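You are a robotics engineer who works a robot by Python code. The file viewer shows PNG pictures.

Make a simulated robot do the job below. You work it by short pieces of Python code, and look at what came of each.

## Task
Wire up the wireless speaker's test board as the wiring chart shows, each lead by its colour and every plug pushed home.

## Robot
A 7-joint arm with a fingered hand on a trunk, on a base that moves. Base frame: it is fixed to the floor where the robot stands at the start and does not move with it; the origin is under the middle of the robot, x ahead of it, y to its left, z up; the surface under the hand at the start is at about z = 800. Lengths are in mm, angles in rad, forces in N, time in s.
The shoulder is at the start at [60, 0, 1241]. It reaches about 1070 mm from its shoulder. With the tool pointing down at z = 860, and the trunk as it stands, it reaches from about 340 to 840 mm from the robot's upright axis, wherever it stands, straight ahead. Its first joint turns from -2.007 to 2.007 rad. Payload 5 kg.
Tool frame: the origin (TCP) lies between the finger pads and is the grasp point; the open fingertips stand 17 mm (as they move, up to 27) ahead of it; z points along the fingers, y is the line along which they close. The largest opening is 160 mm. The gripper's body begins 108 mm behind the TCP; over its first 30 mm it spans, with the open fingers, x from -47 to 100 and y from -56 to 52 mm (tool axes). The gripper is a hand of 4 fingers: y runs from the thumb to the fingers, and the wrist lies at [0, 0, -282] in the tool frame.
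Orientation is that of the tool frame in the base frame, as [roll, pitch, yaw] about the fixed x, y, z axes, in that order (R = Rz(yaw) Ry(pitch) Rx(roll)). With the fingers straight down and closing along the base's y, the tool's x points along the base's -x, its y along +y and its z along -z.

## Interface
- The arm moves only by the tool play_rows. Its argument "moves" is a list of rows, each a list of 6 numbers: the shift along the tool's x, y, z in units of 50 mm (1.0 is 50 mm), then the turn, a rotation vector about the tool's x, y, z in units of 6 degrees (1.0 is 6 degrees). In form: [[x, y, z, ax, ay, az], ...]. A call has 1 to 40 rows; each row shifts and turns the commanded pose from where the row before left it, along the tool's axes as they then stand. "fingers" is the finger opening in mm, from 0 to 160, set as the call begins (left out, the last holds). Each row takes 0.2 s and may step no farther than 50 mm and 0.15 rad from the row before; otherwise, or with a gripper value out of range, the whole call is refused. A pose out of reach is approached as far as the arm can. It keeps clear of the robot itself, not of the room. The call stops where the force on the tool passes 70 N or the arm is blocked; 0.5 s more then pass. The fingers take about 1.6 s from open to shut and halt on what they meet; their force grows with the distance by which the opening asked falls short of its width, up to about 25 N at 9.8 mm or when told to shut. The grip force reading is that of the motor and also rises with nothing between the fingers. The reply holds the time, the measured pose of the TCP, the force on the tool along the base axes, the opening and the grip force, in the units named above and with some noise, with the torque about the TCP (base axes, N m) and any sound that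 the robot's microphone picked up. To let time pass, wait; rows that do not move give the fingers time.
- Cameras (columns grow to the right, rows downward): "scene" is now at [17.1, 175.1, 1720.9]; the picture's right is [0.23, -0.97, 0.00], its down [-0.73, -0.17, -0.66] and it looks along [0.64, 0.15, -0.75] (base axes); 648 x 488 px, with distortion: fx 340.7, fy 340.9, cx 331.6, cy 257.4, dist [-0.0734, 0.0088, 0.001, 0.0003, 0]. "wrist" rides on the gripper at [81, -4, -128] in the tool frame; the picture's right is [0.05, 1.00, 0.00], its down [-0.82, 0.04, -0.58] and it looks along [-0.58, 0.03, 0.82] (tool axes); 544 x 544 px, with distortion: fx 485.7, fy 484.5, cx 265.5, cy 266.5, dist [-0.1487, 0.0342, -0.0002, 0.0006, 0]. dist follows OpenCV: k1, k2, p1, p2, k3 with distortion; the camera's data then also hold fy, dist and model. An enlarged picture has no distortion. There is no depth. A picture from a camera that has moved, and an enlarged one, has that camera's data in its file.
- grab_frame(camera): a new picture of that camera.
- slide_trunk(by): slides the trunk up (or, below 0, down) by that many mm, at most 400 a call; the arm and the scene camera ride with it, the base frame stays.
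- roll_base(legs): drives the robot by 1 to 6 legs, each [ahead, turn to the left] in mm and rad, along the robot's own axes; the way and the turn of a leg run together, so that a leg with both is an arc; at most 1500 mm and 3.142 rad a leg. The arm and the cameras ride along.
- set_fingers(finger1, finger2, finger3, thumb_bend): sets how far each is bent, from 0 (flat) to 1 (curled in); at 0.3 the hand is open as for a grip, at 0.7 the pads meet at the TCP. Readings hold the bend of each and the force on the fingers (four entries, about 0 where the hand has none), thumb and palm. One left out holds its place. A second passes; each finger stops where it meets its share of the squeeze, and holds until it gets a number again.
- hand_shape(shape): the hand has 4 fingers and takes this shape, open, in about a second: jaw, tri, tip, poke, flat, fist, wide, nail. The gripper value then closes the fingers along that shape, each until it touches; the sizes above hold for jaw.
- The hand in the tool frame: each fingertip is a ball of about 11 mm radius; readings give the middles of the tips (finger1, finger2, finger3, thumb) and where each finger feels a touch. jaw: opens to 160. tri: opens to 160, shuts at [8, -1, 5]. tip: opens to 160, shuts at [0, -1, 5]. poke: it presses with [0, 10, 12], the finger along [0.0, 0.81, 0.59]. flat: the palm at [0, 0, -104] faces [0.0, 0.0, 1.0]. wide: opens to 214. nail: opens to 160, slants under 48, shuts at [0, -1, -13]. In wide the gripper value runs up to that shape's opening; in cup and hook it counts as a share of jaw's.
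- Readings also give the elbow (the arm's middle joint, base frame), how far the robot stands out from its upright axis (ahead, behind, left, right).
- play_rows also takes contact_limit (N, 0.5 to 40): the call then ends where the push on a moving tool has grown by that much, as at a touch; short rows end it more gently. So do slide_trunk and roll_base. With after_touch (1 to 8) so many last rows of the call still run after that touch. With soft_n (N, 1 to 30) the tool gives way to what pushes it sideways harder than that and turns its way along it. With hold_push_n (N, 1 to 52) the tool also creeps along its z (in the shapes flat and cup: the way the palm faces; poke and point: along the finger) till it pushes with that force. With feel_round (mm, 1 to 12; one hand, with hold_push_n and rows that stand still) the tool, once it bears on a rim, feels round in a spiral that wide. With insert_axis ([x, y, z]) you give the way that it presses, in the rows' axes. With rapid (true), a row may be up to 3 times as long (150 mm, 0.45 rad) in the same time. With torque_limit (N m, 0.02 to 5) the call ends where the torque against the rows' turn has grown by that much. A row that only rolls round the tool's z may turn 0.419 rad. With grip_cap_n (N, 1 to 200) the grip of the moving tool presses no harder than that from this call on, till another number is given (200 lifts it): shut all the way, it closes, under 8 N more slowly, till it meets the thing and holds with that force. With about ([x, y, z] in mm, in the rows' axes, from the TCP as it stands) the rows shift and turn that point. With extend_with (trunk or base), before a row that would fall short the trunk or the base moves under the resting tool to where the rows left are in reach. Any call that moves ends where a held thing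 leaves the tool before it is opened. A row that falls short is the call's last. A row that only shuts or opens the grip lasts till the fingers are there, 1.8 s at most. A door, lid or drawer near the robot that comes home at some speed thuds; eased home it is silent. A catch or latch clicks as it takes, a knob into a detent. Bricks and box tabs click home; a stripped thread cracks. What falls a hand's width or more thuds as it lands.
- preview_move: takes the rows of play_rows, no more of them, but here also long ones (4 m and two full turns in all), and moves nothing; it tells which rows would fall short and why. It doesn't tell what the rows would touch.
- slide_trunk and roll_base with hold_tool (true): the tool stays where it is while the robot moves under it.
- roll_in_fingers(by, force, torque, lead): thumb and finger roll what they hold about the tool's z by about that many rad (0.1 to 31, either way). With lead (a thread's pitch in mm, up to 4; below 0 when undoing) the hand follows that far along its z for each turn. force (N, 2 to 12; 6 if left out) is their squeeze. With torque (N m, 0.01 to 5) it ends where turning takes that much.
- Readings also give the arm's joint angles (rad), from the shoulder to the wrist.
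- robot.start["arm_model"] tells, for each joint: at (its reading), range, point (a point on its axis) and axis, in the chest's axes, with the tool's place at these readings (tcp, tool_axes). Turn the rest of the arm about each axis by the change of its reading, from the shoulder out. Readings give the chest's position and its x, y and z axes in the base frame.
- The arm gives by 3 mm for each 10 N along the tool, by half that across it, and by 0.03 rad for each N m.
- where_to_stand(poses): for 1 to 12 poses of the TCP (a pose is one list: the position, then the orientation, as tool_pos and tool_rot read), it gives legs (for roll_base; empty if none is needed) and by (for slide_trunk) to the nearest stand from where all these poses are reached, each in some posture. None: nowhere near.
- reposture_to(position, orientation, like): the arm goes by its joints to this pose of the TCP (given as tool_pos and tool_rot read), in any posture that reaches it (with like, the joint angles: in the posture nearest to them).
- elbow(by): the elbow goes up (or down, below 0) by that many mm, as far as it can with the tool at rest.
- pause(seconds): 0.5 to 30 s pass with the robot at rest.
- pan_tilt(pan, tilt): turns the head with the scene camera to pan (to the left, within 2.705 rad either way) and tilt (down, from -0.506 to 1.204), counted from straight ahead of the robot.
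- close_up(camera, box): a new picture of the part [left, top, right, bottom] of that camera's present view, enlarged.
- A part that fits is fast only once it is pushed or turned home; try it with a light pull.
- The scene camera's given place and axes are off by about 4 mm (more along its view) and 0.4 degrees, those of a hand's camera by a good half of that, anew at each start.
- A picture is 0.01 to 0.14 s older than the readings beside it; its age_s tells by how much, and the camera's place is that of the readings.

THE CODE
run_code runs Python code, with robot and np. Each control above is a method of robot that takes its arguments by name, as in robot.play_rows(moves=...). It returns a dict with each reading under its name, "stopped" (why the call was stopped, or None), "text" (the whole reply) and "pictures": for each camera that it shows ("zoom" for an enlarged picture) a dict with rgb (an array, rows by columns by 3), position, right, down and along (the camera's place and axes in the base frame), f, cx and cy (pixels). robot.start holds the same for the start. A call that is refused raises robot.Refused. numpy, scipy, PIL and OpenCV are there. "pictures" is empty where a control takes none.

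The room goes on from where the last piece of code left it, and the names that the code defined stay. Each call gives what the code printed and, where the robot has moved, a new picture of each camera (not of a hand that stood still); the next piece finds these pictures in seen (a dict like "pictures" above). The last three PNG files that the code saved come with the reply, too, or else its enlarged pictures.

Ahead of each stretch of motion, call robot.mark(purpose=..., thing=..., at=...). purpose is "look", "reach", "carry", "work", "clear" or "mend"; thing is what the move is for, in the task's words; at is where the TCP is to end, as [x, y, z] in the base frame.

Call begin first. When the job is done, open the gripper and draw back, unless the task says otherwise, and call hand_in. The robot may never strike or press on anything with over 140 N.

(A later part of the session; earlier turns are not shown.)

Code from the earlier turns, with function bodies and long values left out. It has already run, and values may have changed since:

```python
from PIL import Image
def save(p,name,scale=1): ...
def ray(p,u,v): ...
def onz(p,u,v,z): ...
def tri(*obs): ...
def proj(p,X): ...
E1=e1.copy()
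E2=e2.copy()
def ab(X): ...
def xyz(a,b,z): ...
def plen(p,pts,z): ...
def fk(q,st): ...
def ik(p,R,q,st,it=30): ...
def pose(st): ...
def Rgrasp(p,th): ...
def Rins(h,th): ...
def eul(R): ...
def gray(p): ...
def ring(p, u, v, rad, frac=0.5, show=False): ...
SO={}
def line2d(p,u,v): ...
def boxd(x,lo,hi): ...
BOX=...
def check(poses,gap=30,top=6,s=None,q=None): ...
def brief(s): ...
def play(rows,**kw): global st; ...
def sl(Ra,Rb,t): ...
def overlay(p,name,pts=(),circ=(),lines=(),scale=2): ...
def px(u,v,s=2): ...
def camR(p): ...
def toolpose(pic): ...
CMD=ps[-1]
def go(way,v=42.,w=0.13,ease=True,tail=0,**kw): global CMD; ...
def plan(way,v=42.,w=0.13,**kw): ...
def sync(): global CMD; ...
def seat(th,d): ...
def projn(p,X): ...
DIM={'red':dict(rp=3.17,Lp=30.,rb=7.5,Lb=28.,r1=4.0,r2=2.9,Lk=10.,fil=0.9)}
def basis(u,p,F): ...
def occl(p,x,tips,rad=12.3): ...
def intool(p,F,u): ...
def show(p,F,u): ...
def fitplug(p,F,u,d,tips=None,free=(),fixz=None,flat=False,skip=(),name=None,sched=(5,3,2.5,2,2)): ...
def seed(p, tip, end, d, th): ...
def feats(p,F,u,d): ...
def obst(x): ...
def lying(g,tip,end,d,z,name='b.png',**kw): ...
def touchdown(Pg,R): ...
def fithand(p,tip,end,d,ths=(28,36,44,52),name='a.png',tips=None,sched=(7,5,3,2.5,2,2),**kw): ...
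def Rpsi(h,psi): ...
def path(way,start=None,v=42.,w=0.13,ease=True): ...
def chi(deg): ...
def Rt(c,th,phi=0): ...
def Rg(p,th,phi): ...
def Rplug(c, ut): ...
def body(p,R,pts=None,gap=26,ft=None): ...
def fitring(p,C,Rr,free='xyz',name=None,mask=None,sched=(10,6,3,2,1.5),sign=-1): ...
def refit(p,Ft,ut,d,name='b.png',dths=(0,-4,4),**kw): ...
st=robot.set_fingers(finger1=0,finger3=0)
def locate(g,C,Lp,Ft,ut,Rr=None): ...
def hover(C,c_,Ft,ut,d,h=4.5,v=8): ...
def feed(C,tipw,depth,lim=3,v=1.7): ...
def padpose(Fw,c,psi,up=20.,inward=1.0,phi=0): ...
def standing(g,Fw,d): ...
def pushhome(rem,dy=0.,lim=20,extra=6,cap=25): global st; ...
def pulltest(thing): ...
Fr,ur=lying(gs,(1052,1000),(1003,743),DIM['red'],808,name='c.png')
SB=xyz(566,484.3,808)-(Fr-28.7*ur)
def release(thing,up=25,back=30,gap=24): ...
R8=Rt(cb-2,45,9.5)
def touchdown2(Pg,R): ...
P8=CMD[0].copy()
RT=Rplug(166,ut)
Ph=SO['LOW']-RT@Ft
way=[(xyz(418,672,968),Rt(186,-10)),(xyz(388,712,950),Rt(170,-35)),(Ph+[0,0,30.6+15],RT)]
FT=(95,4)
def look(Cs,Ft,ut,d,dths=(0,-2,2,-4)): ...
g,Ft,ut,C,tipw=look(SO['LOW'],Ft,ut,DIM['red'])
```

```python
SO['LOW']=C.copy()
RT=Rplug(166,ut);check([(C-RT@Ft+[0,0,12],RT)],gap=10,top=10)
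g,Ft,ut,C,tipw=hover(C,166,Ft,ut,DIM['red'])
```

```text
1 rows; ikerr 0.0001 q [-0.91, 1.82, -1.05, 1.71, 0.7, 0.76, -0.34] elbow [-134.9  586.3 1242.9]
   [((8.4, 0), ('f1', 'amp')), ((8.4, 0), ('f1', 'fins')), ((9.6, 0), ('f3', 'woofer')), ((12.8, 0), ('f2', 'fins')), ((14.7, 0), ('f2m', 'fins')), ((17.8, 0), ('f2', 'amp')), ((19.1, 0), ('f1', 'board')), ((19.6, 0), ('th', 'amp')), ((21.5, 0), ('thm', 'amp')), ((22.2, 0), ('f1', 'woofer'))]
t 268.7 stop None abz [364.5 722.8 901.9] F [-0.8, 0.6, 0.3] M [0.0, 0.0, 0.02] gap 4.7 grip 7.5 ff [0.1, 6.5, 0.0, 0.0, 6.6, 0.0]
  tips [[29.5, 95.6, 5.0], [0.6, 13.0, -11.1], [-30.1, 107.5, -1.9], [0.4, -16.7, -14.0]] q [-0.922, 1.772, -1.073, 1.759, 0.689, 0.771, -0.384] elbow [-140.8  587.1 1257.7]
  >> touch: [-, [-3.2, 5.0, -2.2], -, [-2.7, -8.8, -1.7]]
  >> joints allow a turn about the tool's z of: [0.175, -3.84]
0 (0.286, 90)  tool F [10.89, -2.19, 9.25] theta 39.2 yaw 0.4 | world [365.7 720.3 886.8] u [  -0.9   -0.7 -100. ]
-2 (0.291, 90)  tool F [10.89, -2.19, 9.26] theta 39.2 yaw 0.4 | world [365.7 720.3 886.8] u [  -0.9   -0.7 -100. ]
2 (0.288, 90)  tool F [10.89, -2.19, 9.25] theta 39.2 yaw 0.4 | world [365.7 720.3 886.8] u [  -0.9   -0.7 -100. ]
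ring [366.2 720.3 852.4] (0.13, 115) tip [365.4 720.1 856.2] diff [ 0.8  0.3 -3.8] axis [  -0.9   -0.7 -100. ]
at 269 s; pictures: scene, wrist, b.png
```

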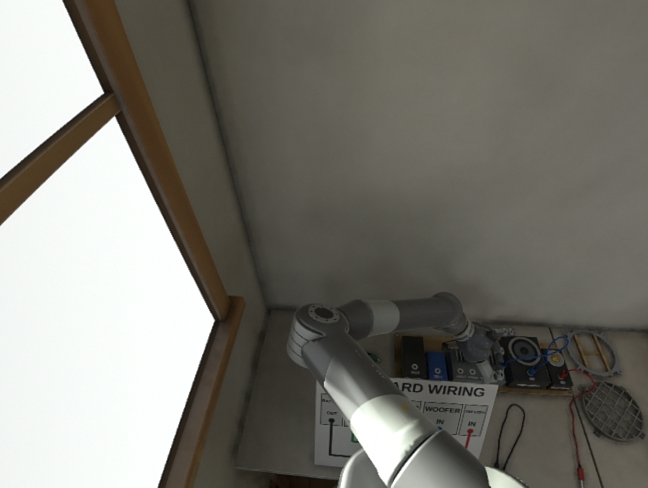

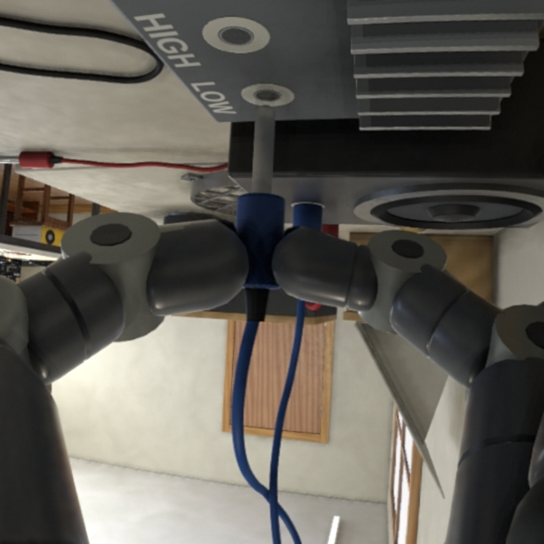

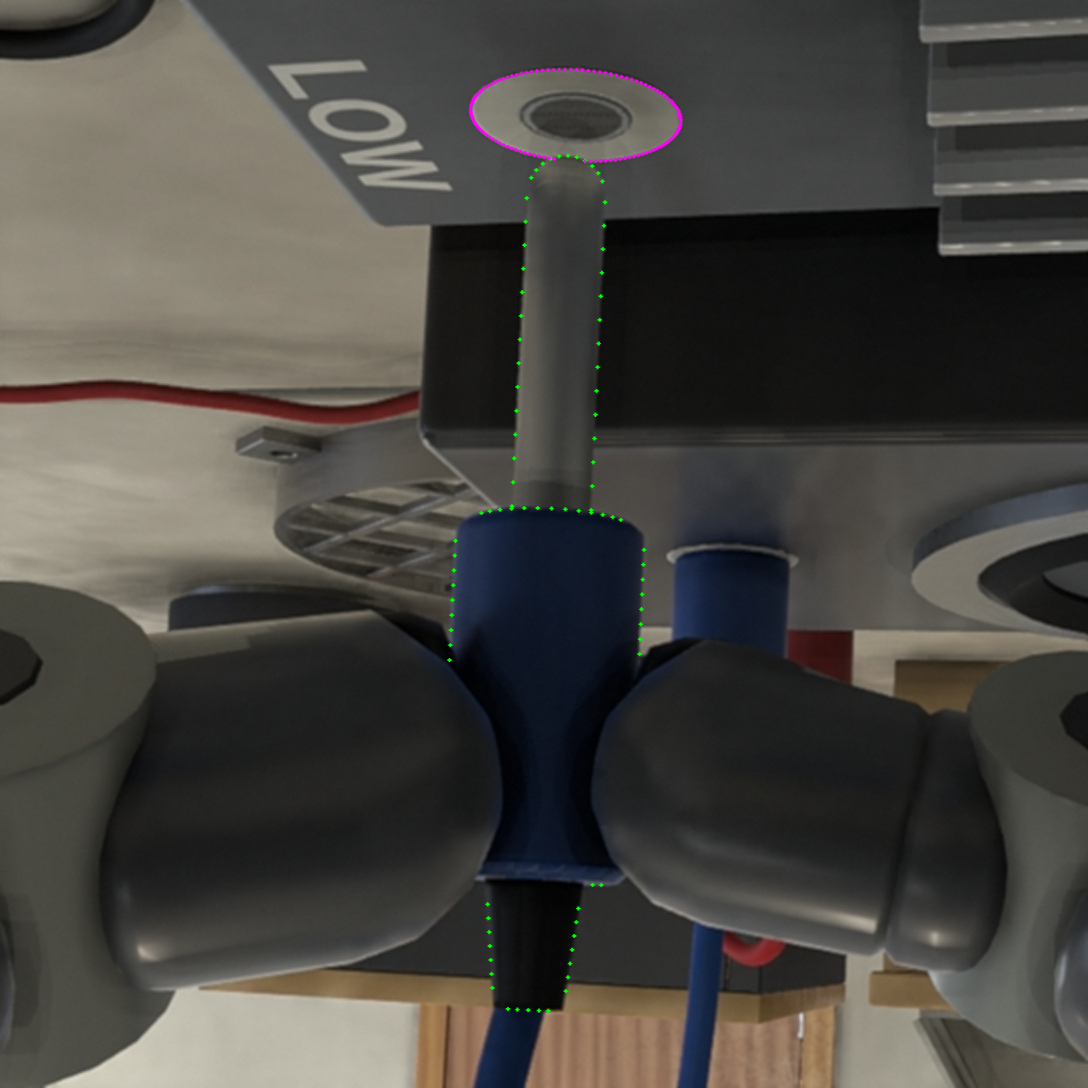

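```python
robot.mark(purpose='work',thing='blue lead, second plug, into AMP LOW',at=list(CMD[0]+[0,0,-22]))
g=feed(C,tipw,18.5,lim=4.5)
g=robot.close_up(camera='wrist',box=[125,70,395,340])['pictures']['zoom']
Ft,ut=refit(g,Ft,ut,DIM['red'],dths=(0,),skip=('tip',))
pc,Rc=toolpose(g);Fw=pc+Rc@Ft;print('front',ab(Fw),'ring',ab(C))
def tryregrip(opts,Fw,C,up=21):
    global FT
    for c_,psi,ph in opts:
        print('--',c_,psi,ph);Pp,Rp=padpose(Fw,c_,psi,up=up,phi=ph);FT=None;q=plan([(Pp,Rp)],gap=22,top=3);FT=(109,-3);check([(Pp,Rp)],q=q,gap=12,top=2);FT=None;check([(Pp+[0,0,C[2]-Fw[2]-1],Rp)],q=q,gap=12,top=5)
tryregrip(((170,33,2),(174,36,2)),Fw,C)
```

```text
t 271.8 stop stopped in row 13: the force on the tool changed by as much as was asked; the commanded pose now lies on the row's line, as far along as the tool got abz [366.4 723.8 885.4] F [0.7, 0.1, -1.8] M [-0.02, -0.01, -0.05] gap 3.8 grip 14.4 ff [0.1, 12.3, 0.1, 0.1, 12.1, 0.0]
  tips [[29.5, 95.6, 5.0], [-0.3, 12.2, -10.4], [-30.1, 107.5, -1.9], [0.2, -17.6, -13.2]] q [-0.915, 1.798, -1.059, 1.728, 0.693, 0.766, -0.358] elbow [-136.5  584.  1249.1]
  >> touch: [-, [-3.1, 4.9, -1.5], -, [-3.6, -8.3, -2.4]]
  >> joints allow a turn about the tool's z of: [0.0, -3.84]
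  >> stopped in row 13: the force on the tool changed by as much as was asked; the commanded pose now lies on the row's line, as far along as the tool got
went [  0.1   0.7 -16. ] depth 12.2
0 (0.367, 79)  tool F [10.46, -2.23, 9.97] theta 39.5 yaw 0.8 | world [367.3 721.  870.7] u [  -0.    0. -100.]
front [367.3 721.  870.7] ring [366.2 720.3 852.4]
-- 170 33 2
4 rows; ikerr 0.0001 q [-0.61, 1.4, -0.82, 1.9, 1.0, 0.34, -0.79] elbow [ -47.7  653.2 1390.9]
   [((16.6, 0), ('f2', 'fins')), ((22.9, 0), ('f2m', 'fins')), ((24.4, 3), ('f2', 'amp'))]
1 rows; ikerr 0.0001 q [-0.61, 1.4, -0.82, 1.9, 1.0, 0.34, -0.79] elbow [ -47.7  653.2 1390.9]
   [((16.2, 0), ('f3', 'woofer')), ((19.0, 0), ('f2', 'fins'))]
1 rows; ikerr 0.0 q [-0.59, 1.44, -0.8, 1.87, 1.02, 0.33, -0.78] elbow [ -44.2  655.9 1375.8]
   [((4.9, 0), ('f2', 'amp')), ((5.4, 0), ('th', 'amp')), ((5.6, 0), ('f2m', 'fins')), ((6.3, 0), ('f2', 'fins')), ((6.7, 0), ('f3', 'woofer'))]
-- 174 36 2
4 rows; ikerr 0.0 q [-0.63, 1.41, -0.8, 1.92, 1.01, 0.25, -0.79] elbow [ -56.8  649.6 1387.7]
   [((16.5, 1), ('f2', 'fins')), ((22.8, 0), ('f2m', 'fins')), ((24.4, 3), ('f2', 'amp'))]
1 rows; ikerr 0.0 q [-0.63, 1.41, -0.8, 1.92, 1.01, 0.25, -0.79] elbow [ -56.8  649.6 1387.7]
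   [((17.8, 0), ('f3', 'woofer')), ((18.8, 0), ('f2', 'fins'))]
1 rows; ikerr 0.0 q [-0.62, 1.45, -0.78, 1.89, 1.02, 0.24, -0.78] elbow [ -53.7  652.1 1372.1]
   [((5.0, 0), ('f2', 'amp')), ((5.2, 0), ('f2m', 'fins')), ((5.4, 0), ('th', 'amp')), ((6.0, 0), ('f2', 'fins')), ((8.1, 0), ('f3', 'woofer'))]
at 272 s; pictures: scene, wrist, a.png, b.png
```

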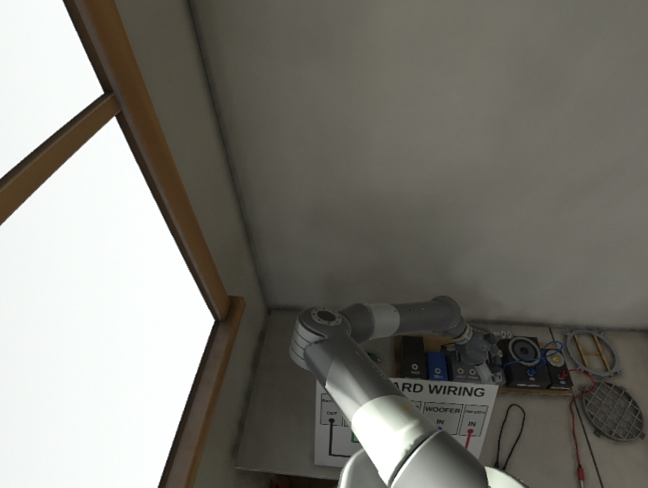

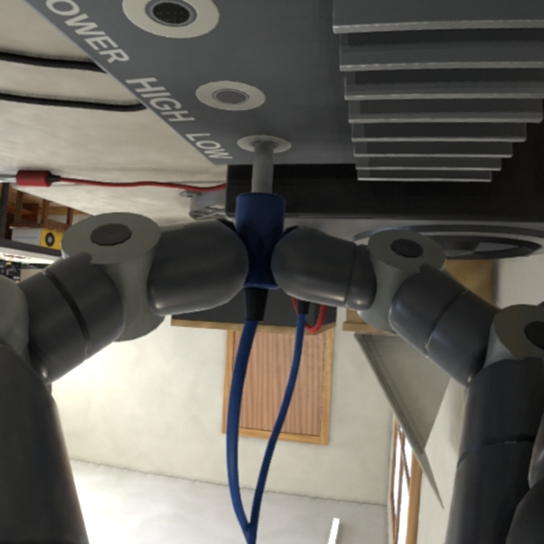

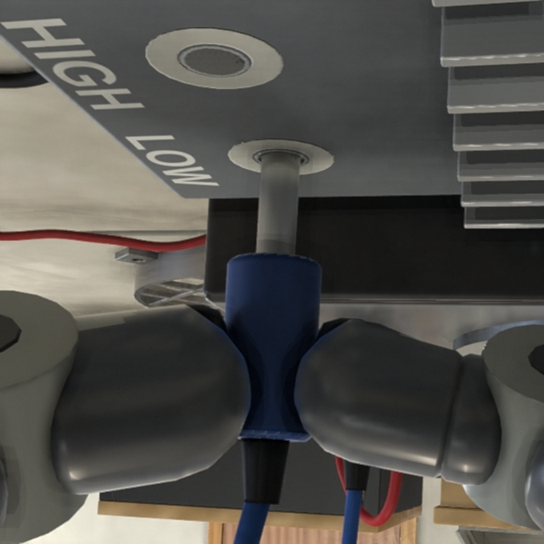

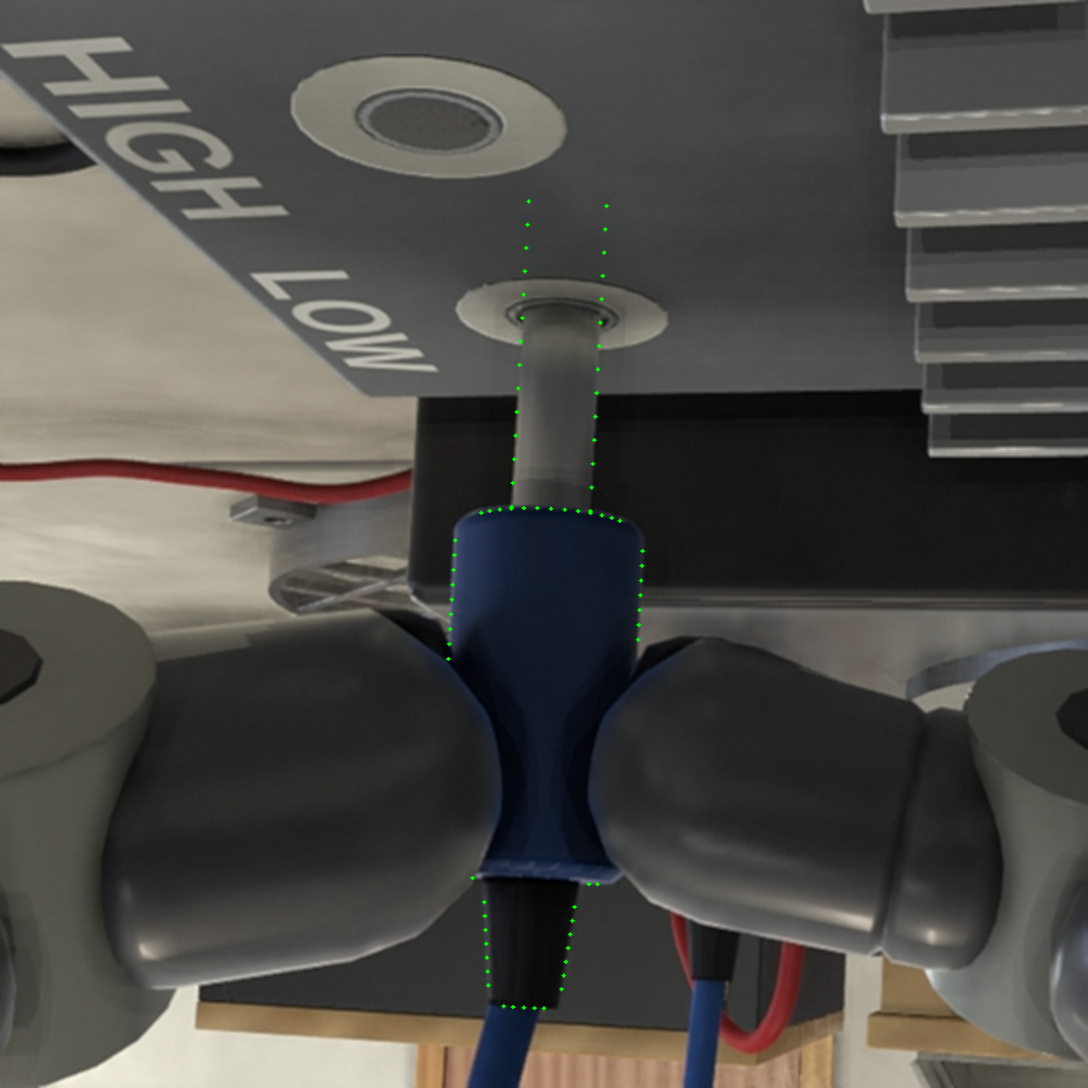

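```python
sync();P0=CMD[0].copy()
go([(P0+[0,0,-7],CMD[1])],v=1.7,ease=False,contact_limit=7);print(ab(sync()[0]-P0))
def regrip(C,Ft,ut,d,c_,psi,ph,thing,up=21,gap=22):
    g=robot.close_up(camera='wrist',box=[125,70,395,340])['pictures']['zoom']
    Ft,ut=refit(g,Ft,ut,d,dths=(0,),skip=('tip',))
    pc,Rc=toolpose(g);Fw=pc+Rc@Ft;print('front',ab(Fw),'ring',ab(C))
    Fw=np.r_[(Fw[:2]+C[:2])/2,Fw[2]]
    Pp,Rp=padpose(Fw,c_,psi,up=up,phi=ph)
    robot.mark(purpose='work',thing=thing,at=list(Pp+[0,0,C[2]-Fw[2]]))
    play([[0]*6],fingers=gap)
    sync();go([(Pp,Rp)],v=8,w=0.1,tail=1)
    g=robot.close_up(camera='wrist',box=[125,70,395,340])['pictures']['zoom']
    return (g,)+standing(g,Fw,d)
g,F_,u_,off=regrip(C,Ft,ut,DIM['red'],168,34,2,'blue lead, second plug, push home in AMP LOW')
```

```text
t 273.2 stop None abz [365.6 722.5 879.8] F [-0.2, 0.4, 4.3] M [0.02, 0.01, 0.01] gap 3.9 grip 16.2 ff [0.1, 14.0, 0.0, 0.1, 14.3, 0.1]
  tips [[29.5, 95.6, 5.0], [-0.3, 12.2, -10.4], [-30.1, 107.5, -1.9], [0.2, -17.6, -13.2]] q [-0.909, 1.808, -1.056, 1.717, 0.693, 0.766, -0.347] elbow [-134.3  587.2 1243.8]
  >> touch: [-, [-3.0, 4.6, -1.8], -, [-2.5, -8.6, -2.3]]
  >> joints allow a turn about the tool's z of: [0.0, -3.84]
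[-0.2 -1.  -5.6]
0 (0.48, 78)  tool F [10.52, -2.19, 9.47] theta 38.9 yaw 0.6 | world [366.7 720.2 865.4] u [  -1.1   -0.1 -100. ]
front [366.7 720.2 865.4] ring [366.2 720.3 852.4]
t 275.2 stop None abz [365.5 722.5 879.7] F [-0.7, 0.1, -0.1] M [-0.01, 0.0, 0.02] gap 22.2 grip 0.0 ff [0.0, 0.1, 0.0, 0.1, 0.0, 0.0]
  tips [[30.1, 125.1, -15.4], [-0.6, 21.1, -12.3], [-29.9, 118.3, -8.8], [-0.2, -23.7, -13.5]] q [-0.909, 1.806, -1.056, 1.717, 0.695, 0.764, -0.349] elbow [-134.4  586.4 1243.1]
  >> mean force: [-0.19, 0.13, 0.07]
  >> joints allow a turn about the tool's z of: [0.0, -3.84]
t 276.6 stop None abz [374.5 722.1 874.6] F [-0.5, 0.0, -0.2] M [0.02, -0.01, 0.02] gap 22.2 grip 0.2 ff [0.0, 0.1, 0.0, 0.0, 0.0, 0.0]
  tips [[30.1, 124.1, -13.6], [-0.6, 21.1, -12.3], [-30.3, 124.8, -14.2], [-0.2, -23.7, -13.5]] q [-0.641, 1.456, -0.845, 1.873, 0.96, 0.384, -0.707] elbow [ -59.7  648.4 1371.9]
  >> joints allow a turn about the tool's z of: [2.618, -4.014]
(0.398, 80) front [364.5 719.8 866.5] axis [   0.1    0.1 -100. ] pads at 19.8 from front; axis off pads (tool) [ 1.  -0.6 -0.7]
at 277 s; pictures: scene, wrist, b.png
```

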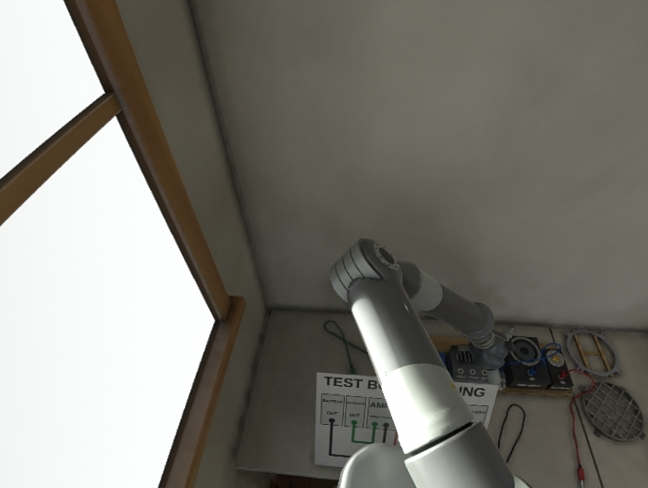

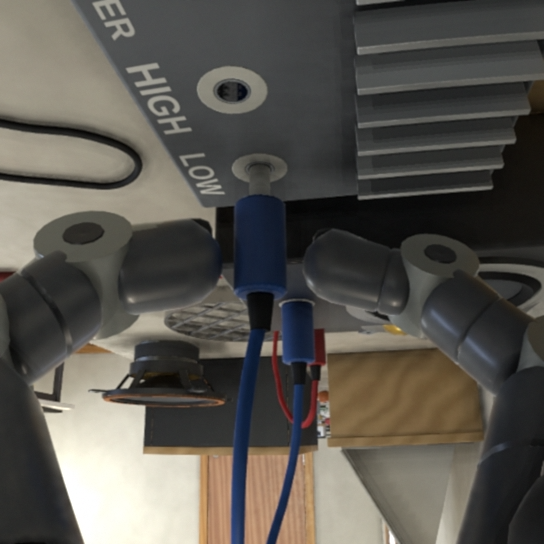

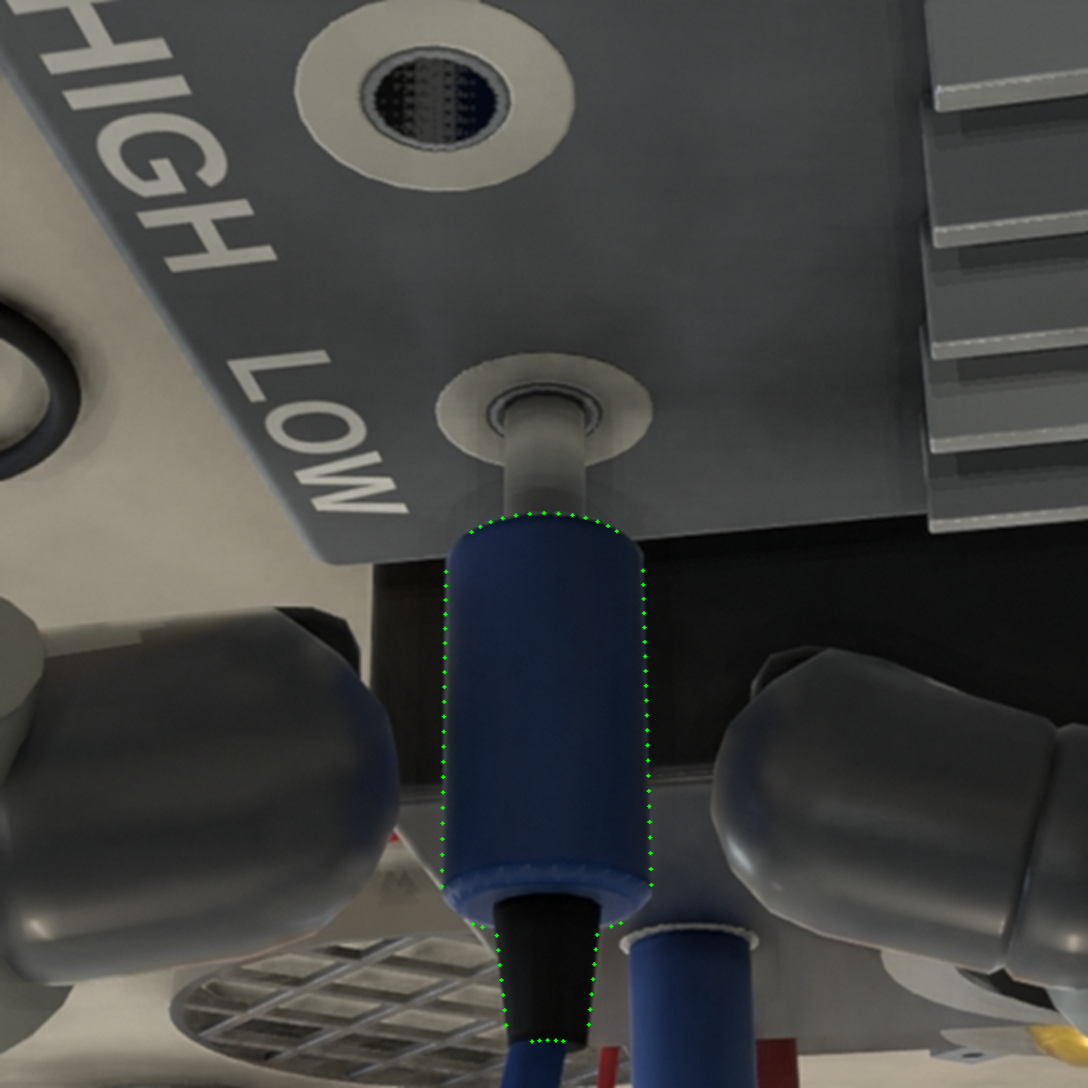

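```python
PR=pushhome(13.3,dy=0,lim=20,extra=11.5)
g1=robot.close_up(camera='wrist',box=[210,170,310,240])['pictures']['zoom'];save(g1,'a.png',1)
```

```text
t 277.9 stop None abz [376.  720.9 873.7] F [-0.1, -0.8, 0.4] M [-0.02, 0.02, 0.01] gap 9.0 grip 25.1 ff [0.1, 20.2, 0.1, 0.0, 20.6, 0.0]
  tips [[29.7, 113.4, -5.0], [0.0, 13.5, -13.0], [-29.5, 113.8, -6.7], [0.3, -18.2, -14.9]] q [-0.641, 1.457, -0.845, 1.871, 0.96, 0.386, -0.705] elbow [ -60.9  649.4 1370.5]
  >> mean force: [-0.01, 0.09, 0.12]
  >> touch: [-, [0.5, 5.6, -12.2], -, [1.2, -8.5, -13.2]]
  >> joints allow a turn about the tool's z of: [2.618, -4.014]
t 279.0 stop None abz [375.9 720.9 873.9] F [-0.6, -0.7, -0.6] M [-0.01, 0.01, 0.04] gap 127.4 grip 20.9 ff [0.1, 20.5, 0.0, 0.0, 21.2, 0.0]
  tips [[30.4, 120.9, -12.2], [0.1, 12.9, -12.4], [-29.6, 126.5, -15.8], [0.3, -18.2, -14.9]] q [-0.641, 1.456, -0.845, 1.873, 0.96, 0.386, -0.705] elbow [ -60.9  649.4 1370.5]
  >> mean force: [-0.82, 0.18, 0.12]
  >> touch: [-, [-0.1, 5.8, -13.1], -, [1.0, -8.1, -13.3]]
t 282.5 stop stopped in row 15: the force on the tool changed by as much as was asked; the commanded pose now lies on the row's line, as far along as the tool got abz [376.1 721.7 861.3] F [-0.8, 1.9, 3.1] M [0.02, 0.01, -0.02] gap 127.1 grip 22.0 ff [0.0, 21.7, 0.1, 0.0, 22.4, 0.1]
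  tips [[30.4, 120.9, -12.2], [0.7, 13.9, -13.0], [-29.6, 126.5, -15.8], [0.7, -16.9, -14.6]] q [-0.627, 1.478, -0.826, 1.852, 0.965, 0.37, -0.691] elbow [ -53.7  652.9 1362.3]
  >> touch: [-, [-0.4, 6.0, -12.6], -, [1.6, -8.2, -12.6]]
  >> joints allow a turn about the tool's z of: [2.618, -4.189]
  >> heard: snap
  >> stopped in row 15: the force on the tool changed by as much as was asked; the commanded pose now lies on the row's line, as far along as the tool got
went [  1.5   1.5 -13.2]
at 282 s; pictures: scene, wrist, a.png
```

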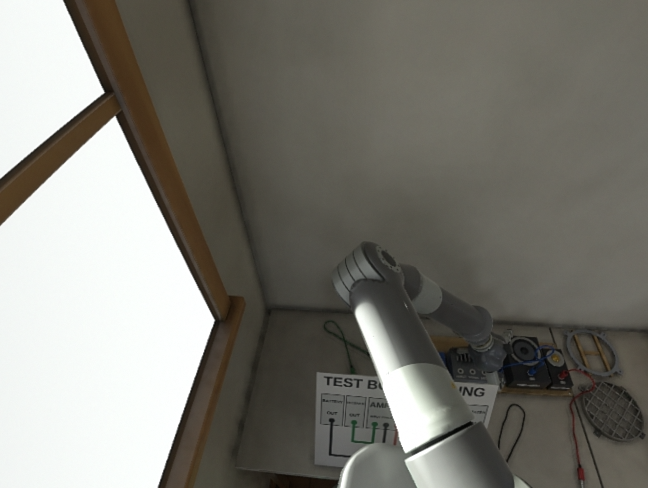

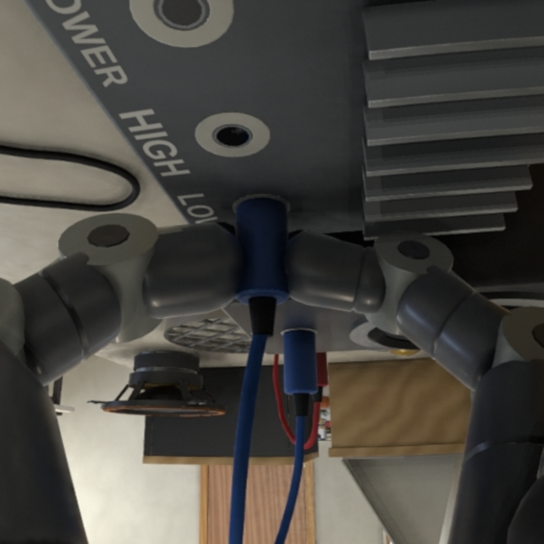

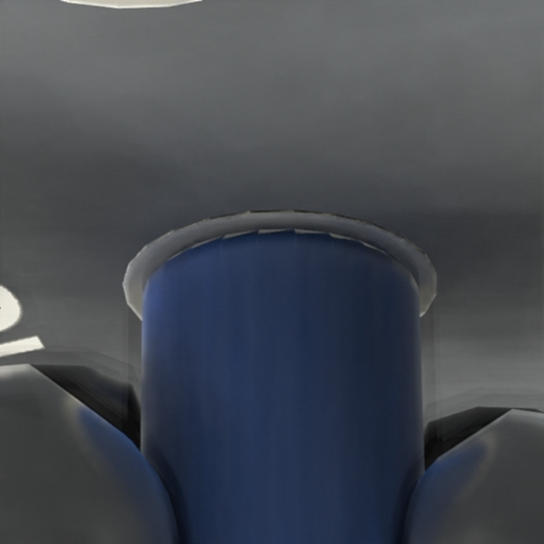

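```python
def pulltest(thing,more=3.5):
    f=max(st['wrist_force'][2],0);robot.mark(purpose='work',thing=thing+', light pull',at=list(CMD[0]+[0,0,f*0.45+more]))
    go([(CMD[0]+[0,0,f*0.45+more],CMD[1])],v=3,ease=False,tail=2)
pulltest('blue lead, plug in AMP LOW')
g2=robot.close_up(camera='wrist',box=[210,170,310,240])['pictures']['zoom']
Image.fromarray(np.hstack([g1['rgb'],g2['rgb']]).astype(np.uint8)).save('a.png')
gs=robot.close_up(camera='scene',box=[470,310,610,415])['pictures']['zoom'];save(gs,'c.png',2)
```

```text
t 283.4 stop None abz [374.9 721.3 862.3] F [-0.7, 1.0, -0.6] M [-0.05, -0.07, 0.03] gap 127.1 grip 19.9 ff [0.0, 19.8, 0.0, 0.1, 20.3, 0.1]
  tips [[30.4, 120.9, -12.2], [-0.4, 13.5, -11.9], [-29.6, 126.5, -15.8], [-0.2, -17.4, -14.4]] q [-0.63, 1.477, -0.829, 1.855, 0.963, 0.372, -0.689] elbow [ -59.2  651.9 1365.9]
  >> mean force: [-0.44, 0.94, -1.42]
  >> touch: [-, [0.3, 5.6, -12.8], -, [-0.4, -8.4, -14.1]]
  >> joints allow a turn about the tool's z of: [2.618, -4.189]
at 283 s; pictures: scene, wrist, a.png, c.png
```

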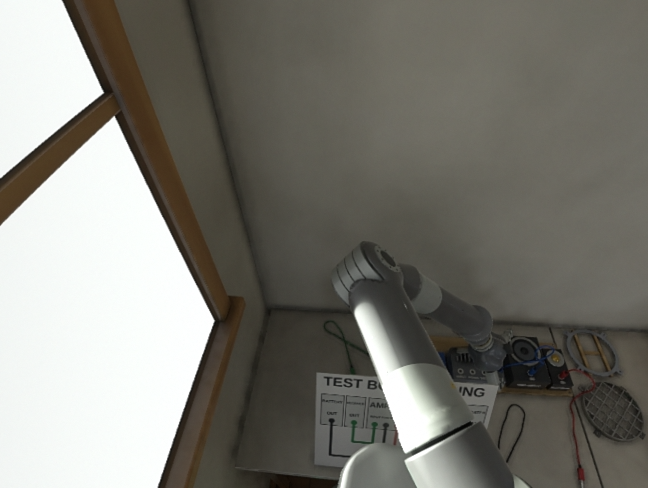

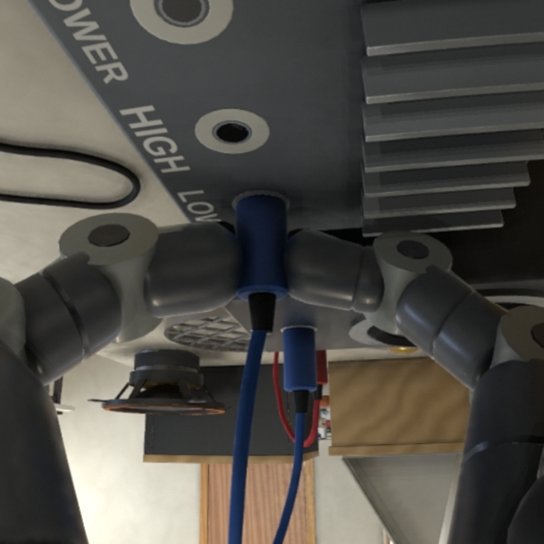

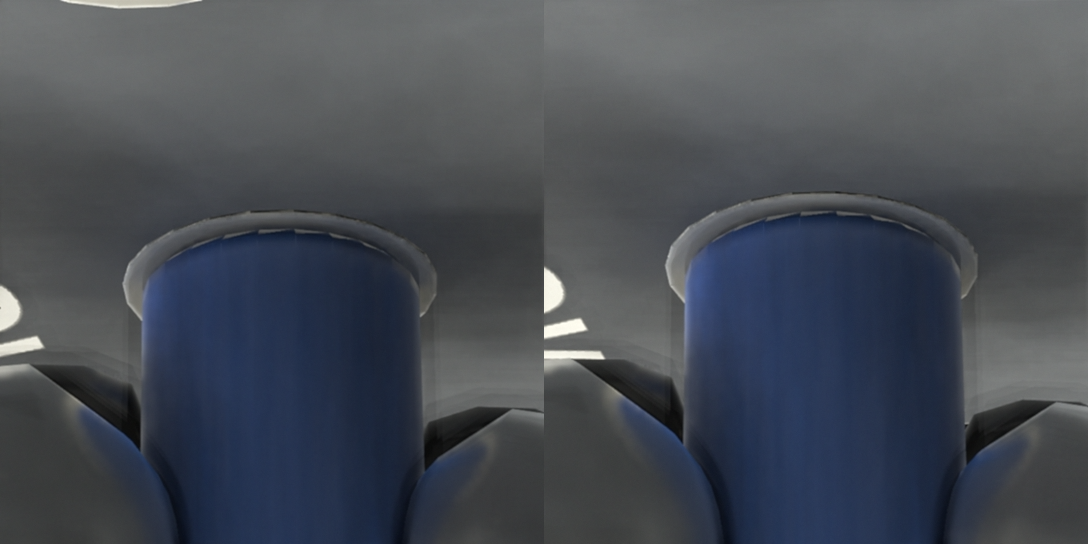

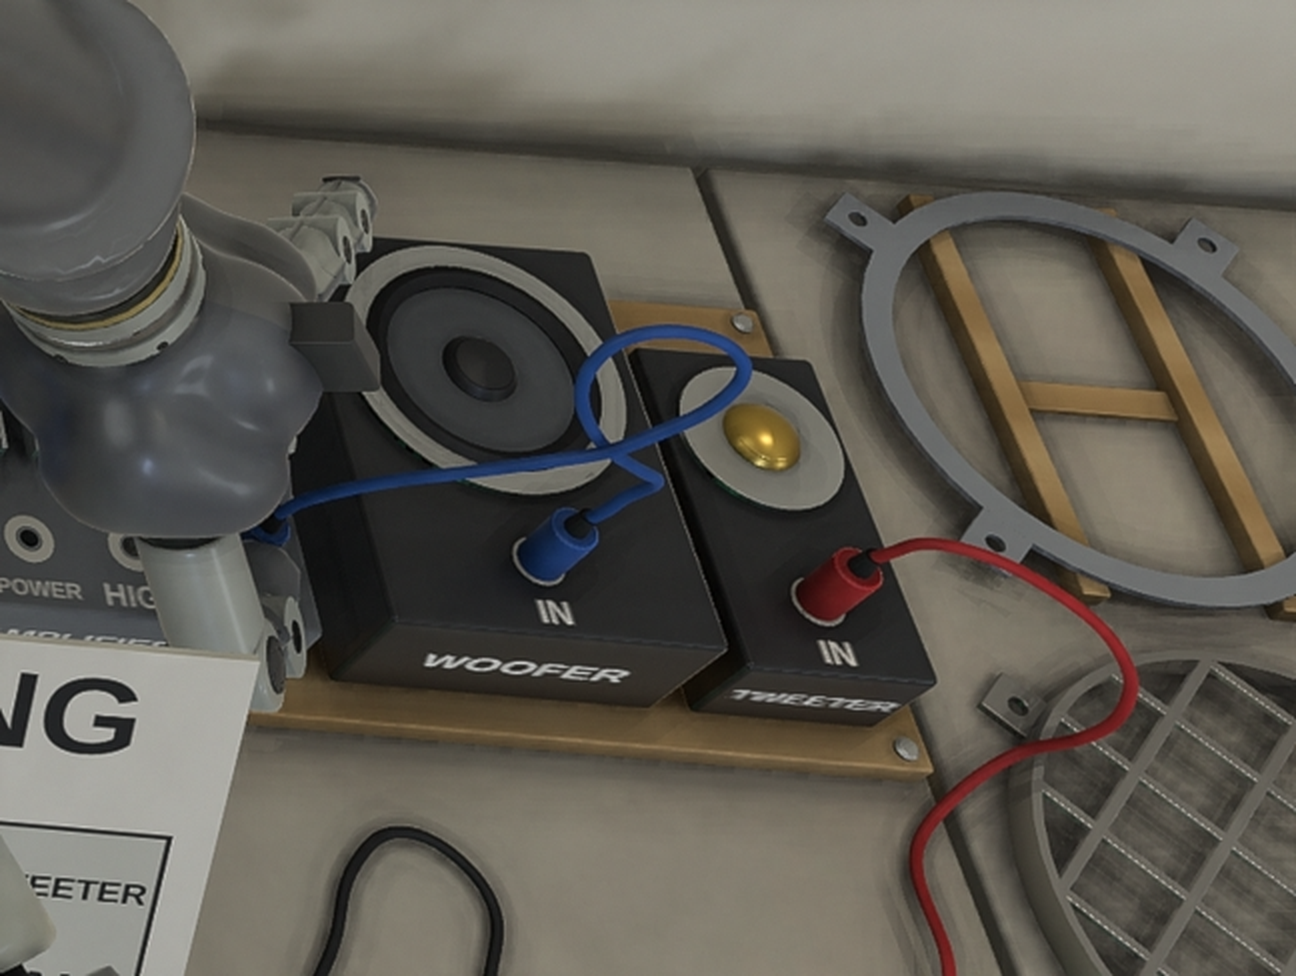

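```python
print([ab(o+dv*(730-ab(o)[1])/(dv@E2)).round().tolist() for o,dv in (ray(gs,*px(*p_)) for p_ in ((285,510),(400,480),(520,465),(620,448),(745,375),(680,330),(582,390),(657,482)))])
BOX['blueW']=((395,705,890),(530,765,1070));BOX['blueL']=((358,712,850),(400,730,960))
F=Fr+SB;u=ur;cb=np.degrees(np.arctan2(u@E2,u@E1))%360;print(cb)
R8=Rt(cb-3,48,9);Pg=F-22*u-R8@seat(48,8.3)
sync();P1,R1=CMD;FT=None;Pc=P1-R1[:,2]*30+[0,0,25]
way=[(xyz(322,712,1000),Rt(195,-12)),(xyz(360,640,1025),Rt(235,0)),(xyz(480,540,985),Rt(250,15,3)),(xyz(550,470,900),Rt(cb-3,40,7)),(Pg+[0,0,26],R8)]
q=check(path([(Pc,R1)],start=CMD,v=22)[1],gap=24)
q=check(path(way,start=(Pc,R1))[1],q=q,gap=22,top=10);check([(Pg,R8)],q=q,gap=22,top=10);print(ab(Pg))
```

```text
[[384.0, 730.0, 879.0], [411.0, 730.0, 910.0], [442.0, 730.0, 928.0], [466.0, 730.0, 947.0], [479.0, 730.0, 1003.0], [447.0, 730.0, 1027.0], [438.0, 730.0, 984.0], [488.0, 730.0, 925.0]]
259.4926811787513
4 rows; ikerr 0.0 q [-0.71, 1.39, -0.89, 1.94, 0.91, 0.43, -0.7] elbow [ -80.7  637.  1398.9]
   [((2.1, 0), ('f2', 'blueL')), ((2.5, 1), ('th', 'blueL')), ((7.7, 0), ('f2', 'fins')), ((14.1, 0), ('th', 'amp')), ((14.2, 0), ('f2', 'amp')), ((14.8, 0), ('f2m', 'fins'))]
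21 rows; ikerr 0.0001 q [0.6, 1.63, -0.47, 0.93, -0.41, 1.64, -2.85] elbow [ 371.9  567.6 1294.4]
   [((6.2, 0), ('f2', 'blueL')), ((8.7, 0), ('th', 'blueL')), ((16.0, 12), ('f1', 'chart')), ((21.3, 20), ('fore', 'blueW')), ((24.2, 20), ('thm', 'table')), ((25.9, 13), ('f1n', 'chart')), ((26.6, 0), ('f2m', 'blueL')), ((27.4, 20), ('th', 'table')), ((27.7, 0), ('thm', 'blueL')), ((28.4, 20), ('f3', 'table'))]
1 rows; ikerr 0.0001 q [0.62, 1.7, -0.47, 0.83, -0.41, 1.66, -2.85] elbow [ 373.5  558.4 1266.6]
   [((-1.8, 0), ('thm', 'table')), ((1.4, 0), ('th', 'table')), ((2.4, 0), ('f3', 'table')), ((6.9, 0), ('f2', 'table')), ((7.8, 0), ('f3n', 'table')), ((13.8, 0), ('thk', 'table')), ((16.2, 0), ('fore', 'redT')), ((17.9, 0), ('f2m', 'table')), ((18.9, 0), ('fore', 'blueW')), ((18.9, 0), ('palm', 'grille'))]
[561.  468.1 807.3]
at 283 s; pictures: none, as the robot has not moved
```

```python
release('blue lead, plug in AMP LOW')
way=[(xyz(322,712,1000),Rt(195,-12)),(xyz(372,648,1030),Rt(228,0)),(xyz(490,545,985),Rt(246,15,3)),(xyz(550,470,900),Rt(cb-3,40,7)),(Pg+[0,0,26],R8)]
plan(way,gap=22,top=5)
robot.mark(purpose='reach',thing='red lead, second plug',at=Pg.tolist())
go(way,fingers=21)
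g=robot.close_up(camera='wrist',box=[135,130,375,370])['pictures']['zoom']; save(g,'a.png',2)
```

```text
t 284.9 stop None abz [374.8 721.8 863.2] F [0.0, 0.4, -0.7] M [0.01, 0.02, 0.02] gap 24.1 grip 0.1 ff [0.0, 0.0, 0.0, 0.0, 0.0, 0.0]
  tips [[30.2, 123.8, -14.0], [0.0, 23.2, -12.6], [-29.6, 125.0, -15.0], [-1.1, -25.6, -13.7]] q [-0.63, 1.471, -0.831, 1.857, 0.962, 0.372, -0.691] elbow [ -57.4  653.4 1364.6]
  >> mean force: [-0.6, 0.62, -2.32]
  >> joints allow a turn about the tool's z of: [2.618, -4.189]
t 286.1 stop None abz [358.2 722.4 912.1] F [-0.7, -0.4, 0.3] M [0.02, 0.03, -0.03] gap 24.2 grip 0.1 ff [0.0, 0.0, 0.1, 0.0, 0.1, 0.1]
  tips [[29.8, 125.4, -14.4], [0.0, 23.2, -12.6], [-29.6, 125.0, -15.0], [-1.1, -25.6, -13.7]] q [-0.703, 1.381, -0.887, 1.941, 0.895, 0.426, -0.686] elbow [ -79.8  638.5 1403.4]
  >> joints allow a turn about the tool's z of: [2.793, -4.014]
20 rows; ikerr 0.0001 q [0.6, 1.63, -0.46, 0.92, -0.42, 1.64, -2.85] elbow [ 372.7  565.9 1294.7]
   [((6.8, 0), ('f2', 'blueL')), ((9.4, 0), ('th', 'blueL')), ((21.9, 19), ('fore', 'blueW')), ((24.1, 11), ('f3', 'blueW')), ((24.2, 19), ('thm', 'table'))]
t 290.6 stop None abz [560.2 468.2 834.4] F [0.0, -0.7, 0.0] M [0.04, 0.02, 0.01] gap 20.4 grip 0.0 ff [0.0, 0.0, 0.1, 0.1, 0.1, 0.0]
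  tips [[29.8, 125.4, -14.4], [-0.1, 19.4, -12.0], [-29.6, 125.0, -15.0], [0.4, -22.6, -13.7]] q [0.627, 1.618, -0.417, 0.927, -0.468, 1.639, -2.827] elbow [ 379.5  561.2 1299.6]
  >> joints allow a turn about the tool's z of: [3.84, -0.349]
at 291 s; pictures: scene, wrist, a.png
```

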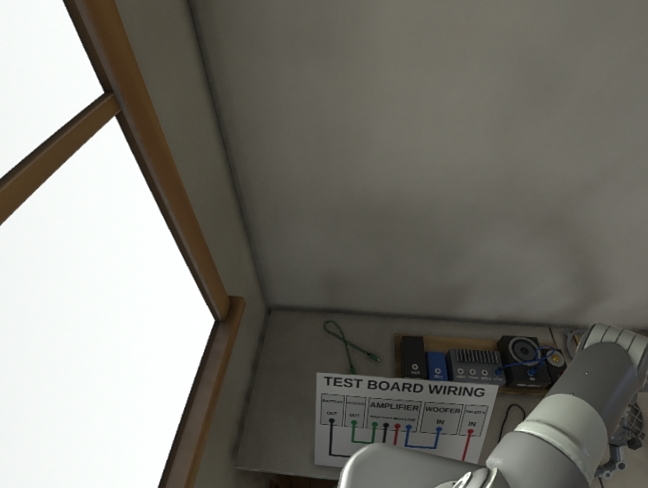

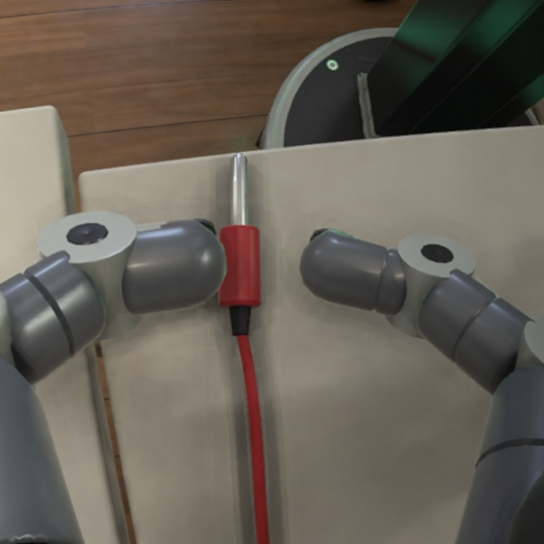

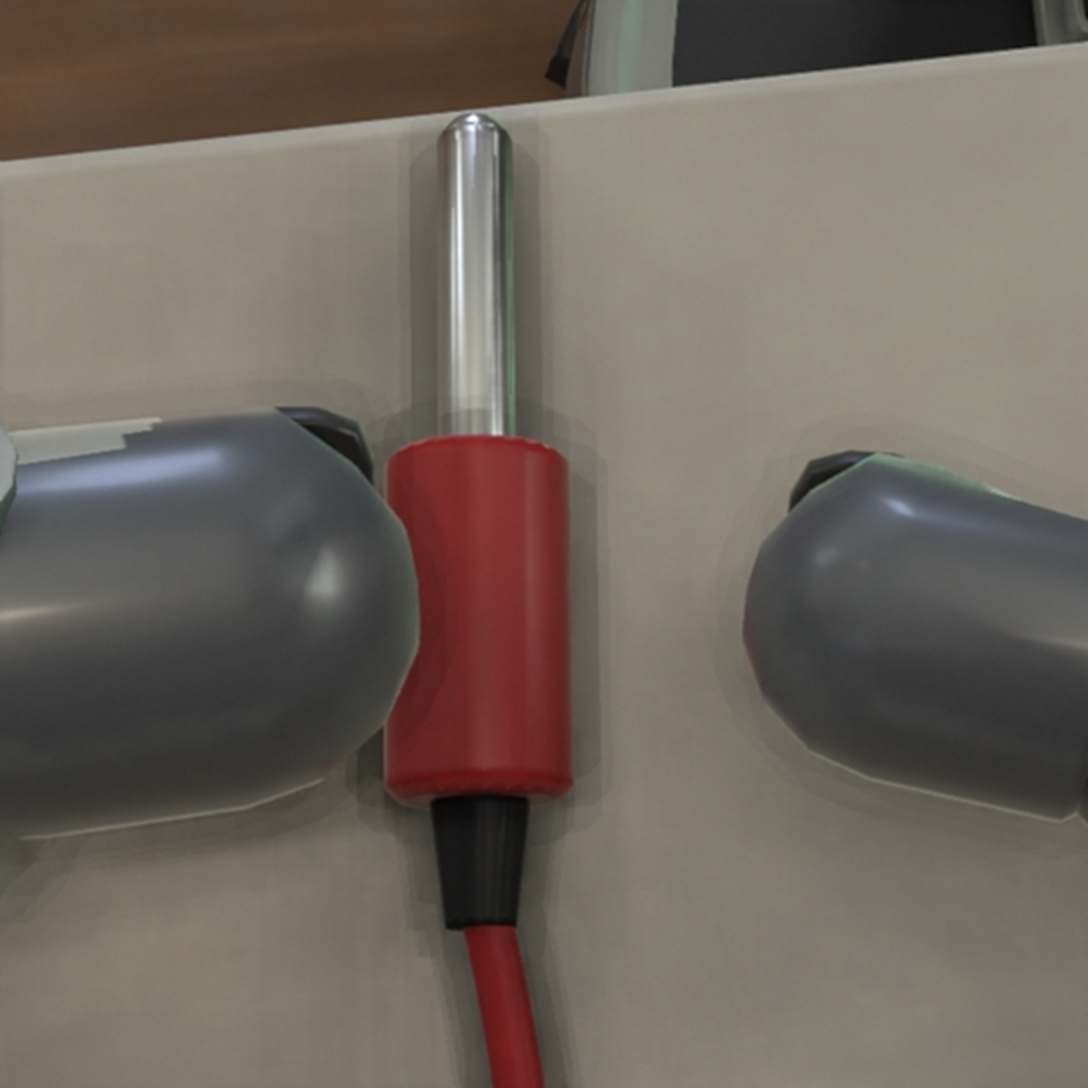

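```python
F,u=lying(g,(472,113),(482,926),DIM['red'],808)
cb=np.degrees(np.arctan2(u@E2,u@E1))%360;print(cb)
R8=Rt(cb-2.5,48,9.5);Pg=F-22*u-R8@seat(48,8.3)
touchdown(Pg,R8)
g=robot.close_up(camera='wrist',box=[135,110,375,350])['pictures']['zoom']; save(g,'a.png',1)
SO['HIGH']=xyz(329.3,720.5,852)
RT=Rplug(166,ut*0+np.array([np.cos(.75),0,np.sin(.75)]));Ph=SO['HIGH']-RT@np.array([9,-2.3,9.4])
sync();P8=CMD[0].copy();FT=(100,2)
way1=[(P8+[0,0,14],R8),(xyz(535,500,865),Rt(250,35,6)),(xyz(450,590,950),Rt(228,6,0))]
q=plan(way1,v=18,w=0.1,gap=10)
way2=[(xyz(385,660,990),Rt(208,-6)),(xyz(338,712,975),Rt(178,-28)),(Ph+[0,0,30.6+15],RT)]
q=check(path(way2,start=way1[-1],v=18,w=0.1)[1],q=q,gap=10,top=8);check([(Ph+[0,0,12],RT)],q=q,gap=10,top=8)
```

```text
len 69.0/69.5 (0.479, 115) [562.3 454.6 808. ] yaw -156.8
259.3854778886218
t 291.7 stop None abz [561.8 467.7 811.5] F [0.0, -0.4, 0.3] M [-0.03, -0.02, 0.02] gap 20.4 grip 0.0 ff [0.1, 0.1, 0.0, 0.0, 0.0, 0.0]
  tips [[29.8, 125.4, -14.4], [-0.1, 19.4, -12.0], [-29.6, 125.0, -15.0], [0.4, -22.6, -13.7]] q [0.642, 1.681, -0.414, 0.843, -0.476, 1.656, -2.827] elbow [ 378.1  552.5 1275.1]
  >> joints allow a turn about the tool's z of: [3.665, -0.175]
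t 292.9 stop stopped in row 4: the force on the tool changed by as much as was asked; the commanded pose now lies on the row's line, as far along as the tool got abz [564.5 469.4 809.3] F [-0.5, -0.4, 1.0] M [-0.06, -0.04, -0.06] gap 20.4 grip 0.0 ff [0.0, 0.1, 0.0, 0.0, 1.3, 0.0]
  tips [[29.8, 125.4, -14.4], [-0.1, 19.4, -12.0], [-29.6, 125.0, -15.0], [0.4, -22.6, -13.7]] q [0.646, 1.695, -0.414, 0.822, -0.478, 1.663, -2.827] elbow [ 378.2  552.3 1268.1]
  >> touch: [-, -, -, [-7.2, -24.6, -1.9]]
  >> joints allow a turn about the tool's z of: [3.665, -0.175]
  >> stopped in row 4: the force on the tool changed by as much as was asked; the commanded pose now lies on the row's line, as far along as the tool got
[563.8 467.4 807.8] [562.7 466.6 807.3]
14 rows; ikerr 0.0 q [0.49, 0.85, -0.27, 1.96, 0.27, 0.57, -2.19] elbow [ 295.9  545.  1578.7]
   [((-1.8, 0), ('f3', 'table')), ((8.1, 0), ('thm', 'table')), ((11.5, 0), ('th', 'table')), ((13.4, 13), ('f3', 'blueW')), ((15.4, 0), ('f2', 'table')), ((20.5, 13), ('f3', 'blueL'))]
18 rows; ikerr 0.0001 q [-0.97, 1.68, -1.04, 1.83, 0.7, 0.75, -0.39] elbow [-159.   580.  1292.3]
   [((-8.8, 3), ('f3', 'blueW')), ((-3.1, 2), ('f3', 'blueL')), ((18.3, 3), ('f2k', 'blueW')), ((20.0, 14), ('f2', 'blueL')), ((20.1, 5), ('f2m', 'blueW')), ((22.2, 17), ('f1', 'fins')), ((24.2, 6), ('f2', 'blueW')), ((25.7, 3), ('palm', 'blueW'))]
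1 rows; ikerr 0.0 q [-0.96, 1.74, -1.01, 1.77, 0.72, 0.74, -0.35] elbow [-152.5  579.5 1267.8]
   [((13.2, 0), ('f2', 'fins')), ((14.5, 0), ('f1', 'amp')), ((14.5, 0), ('f1', 'fins')), ((16.0, 0), ('f2m', 'fins')), ((18.2, 0), ('f2', 'amp')), ((19.5, 0), ('th', 'amp')), ((21.3, 0), ('thm', 'amp')), ((22.7, 0), ('f1', 'board'))]
at 293 s; pictures: scene, wrist, b.png, a.png
```

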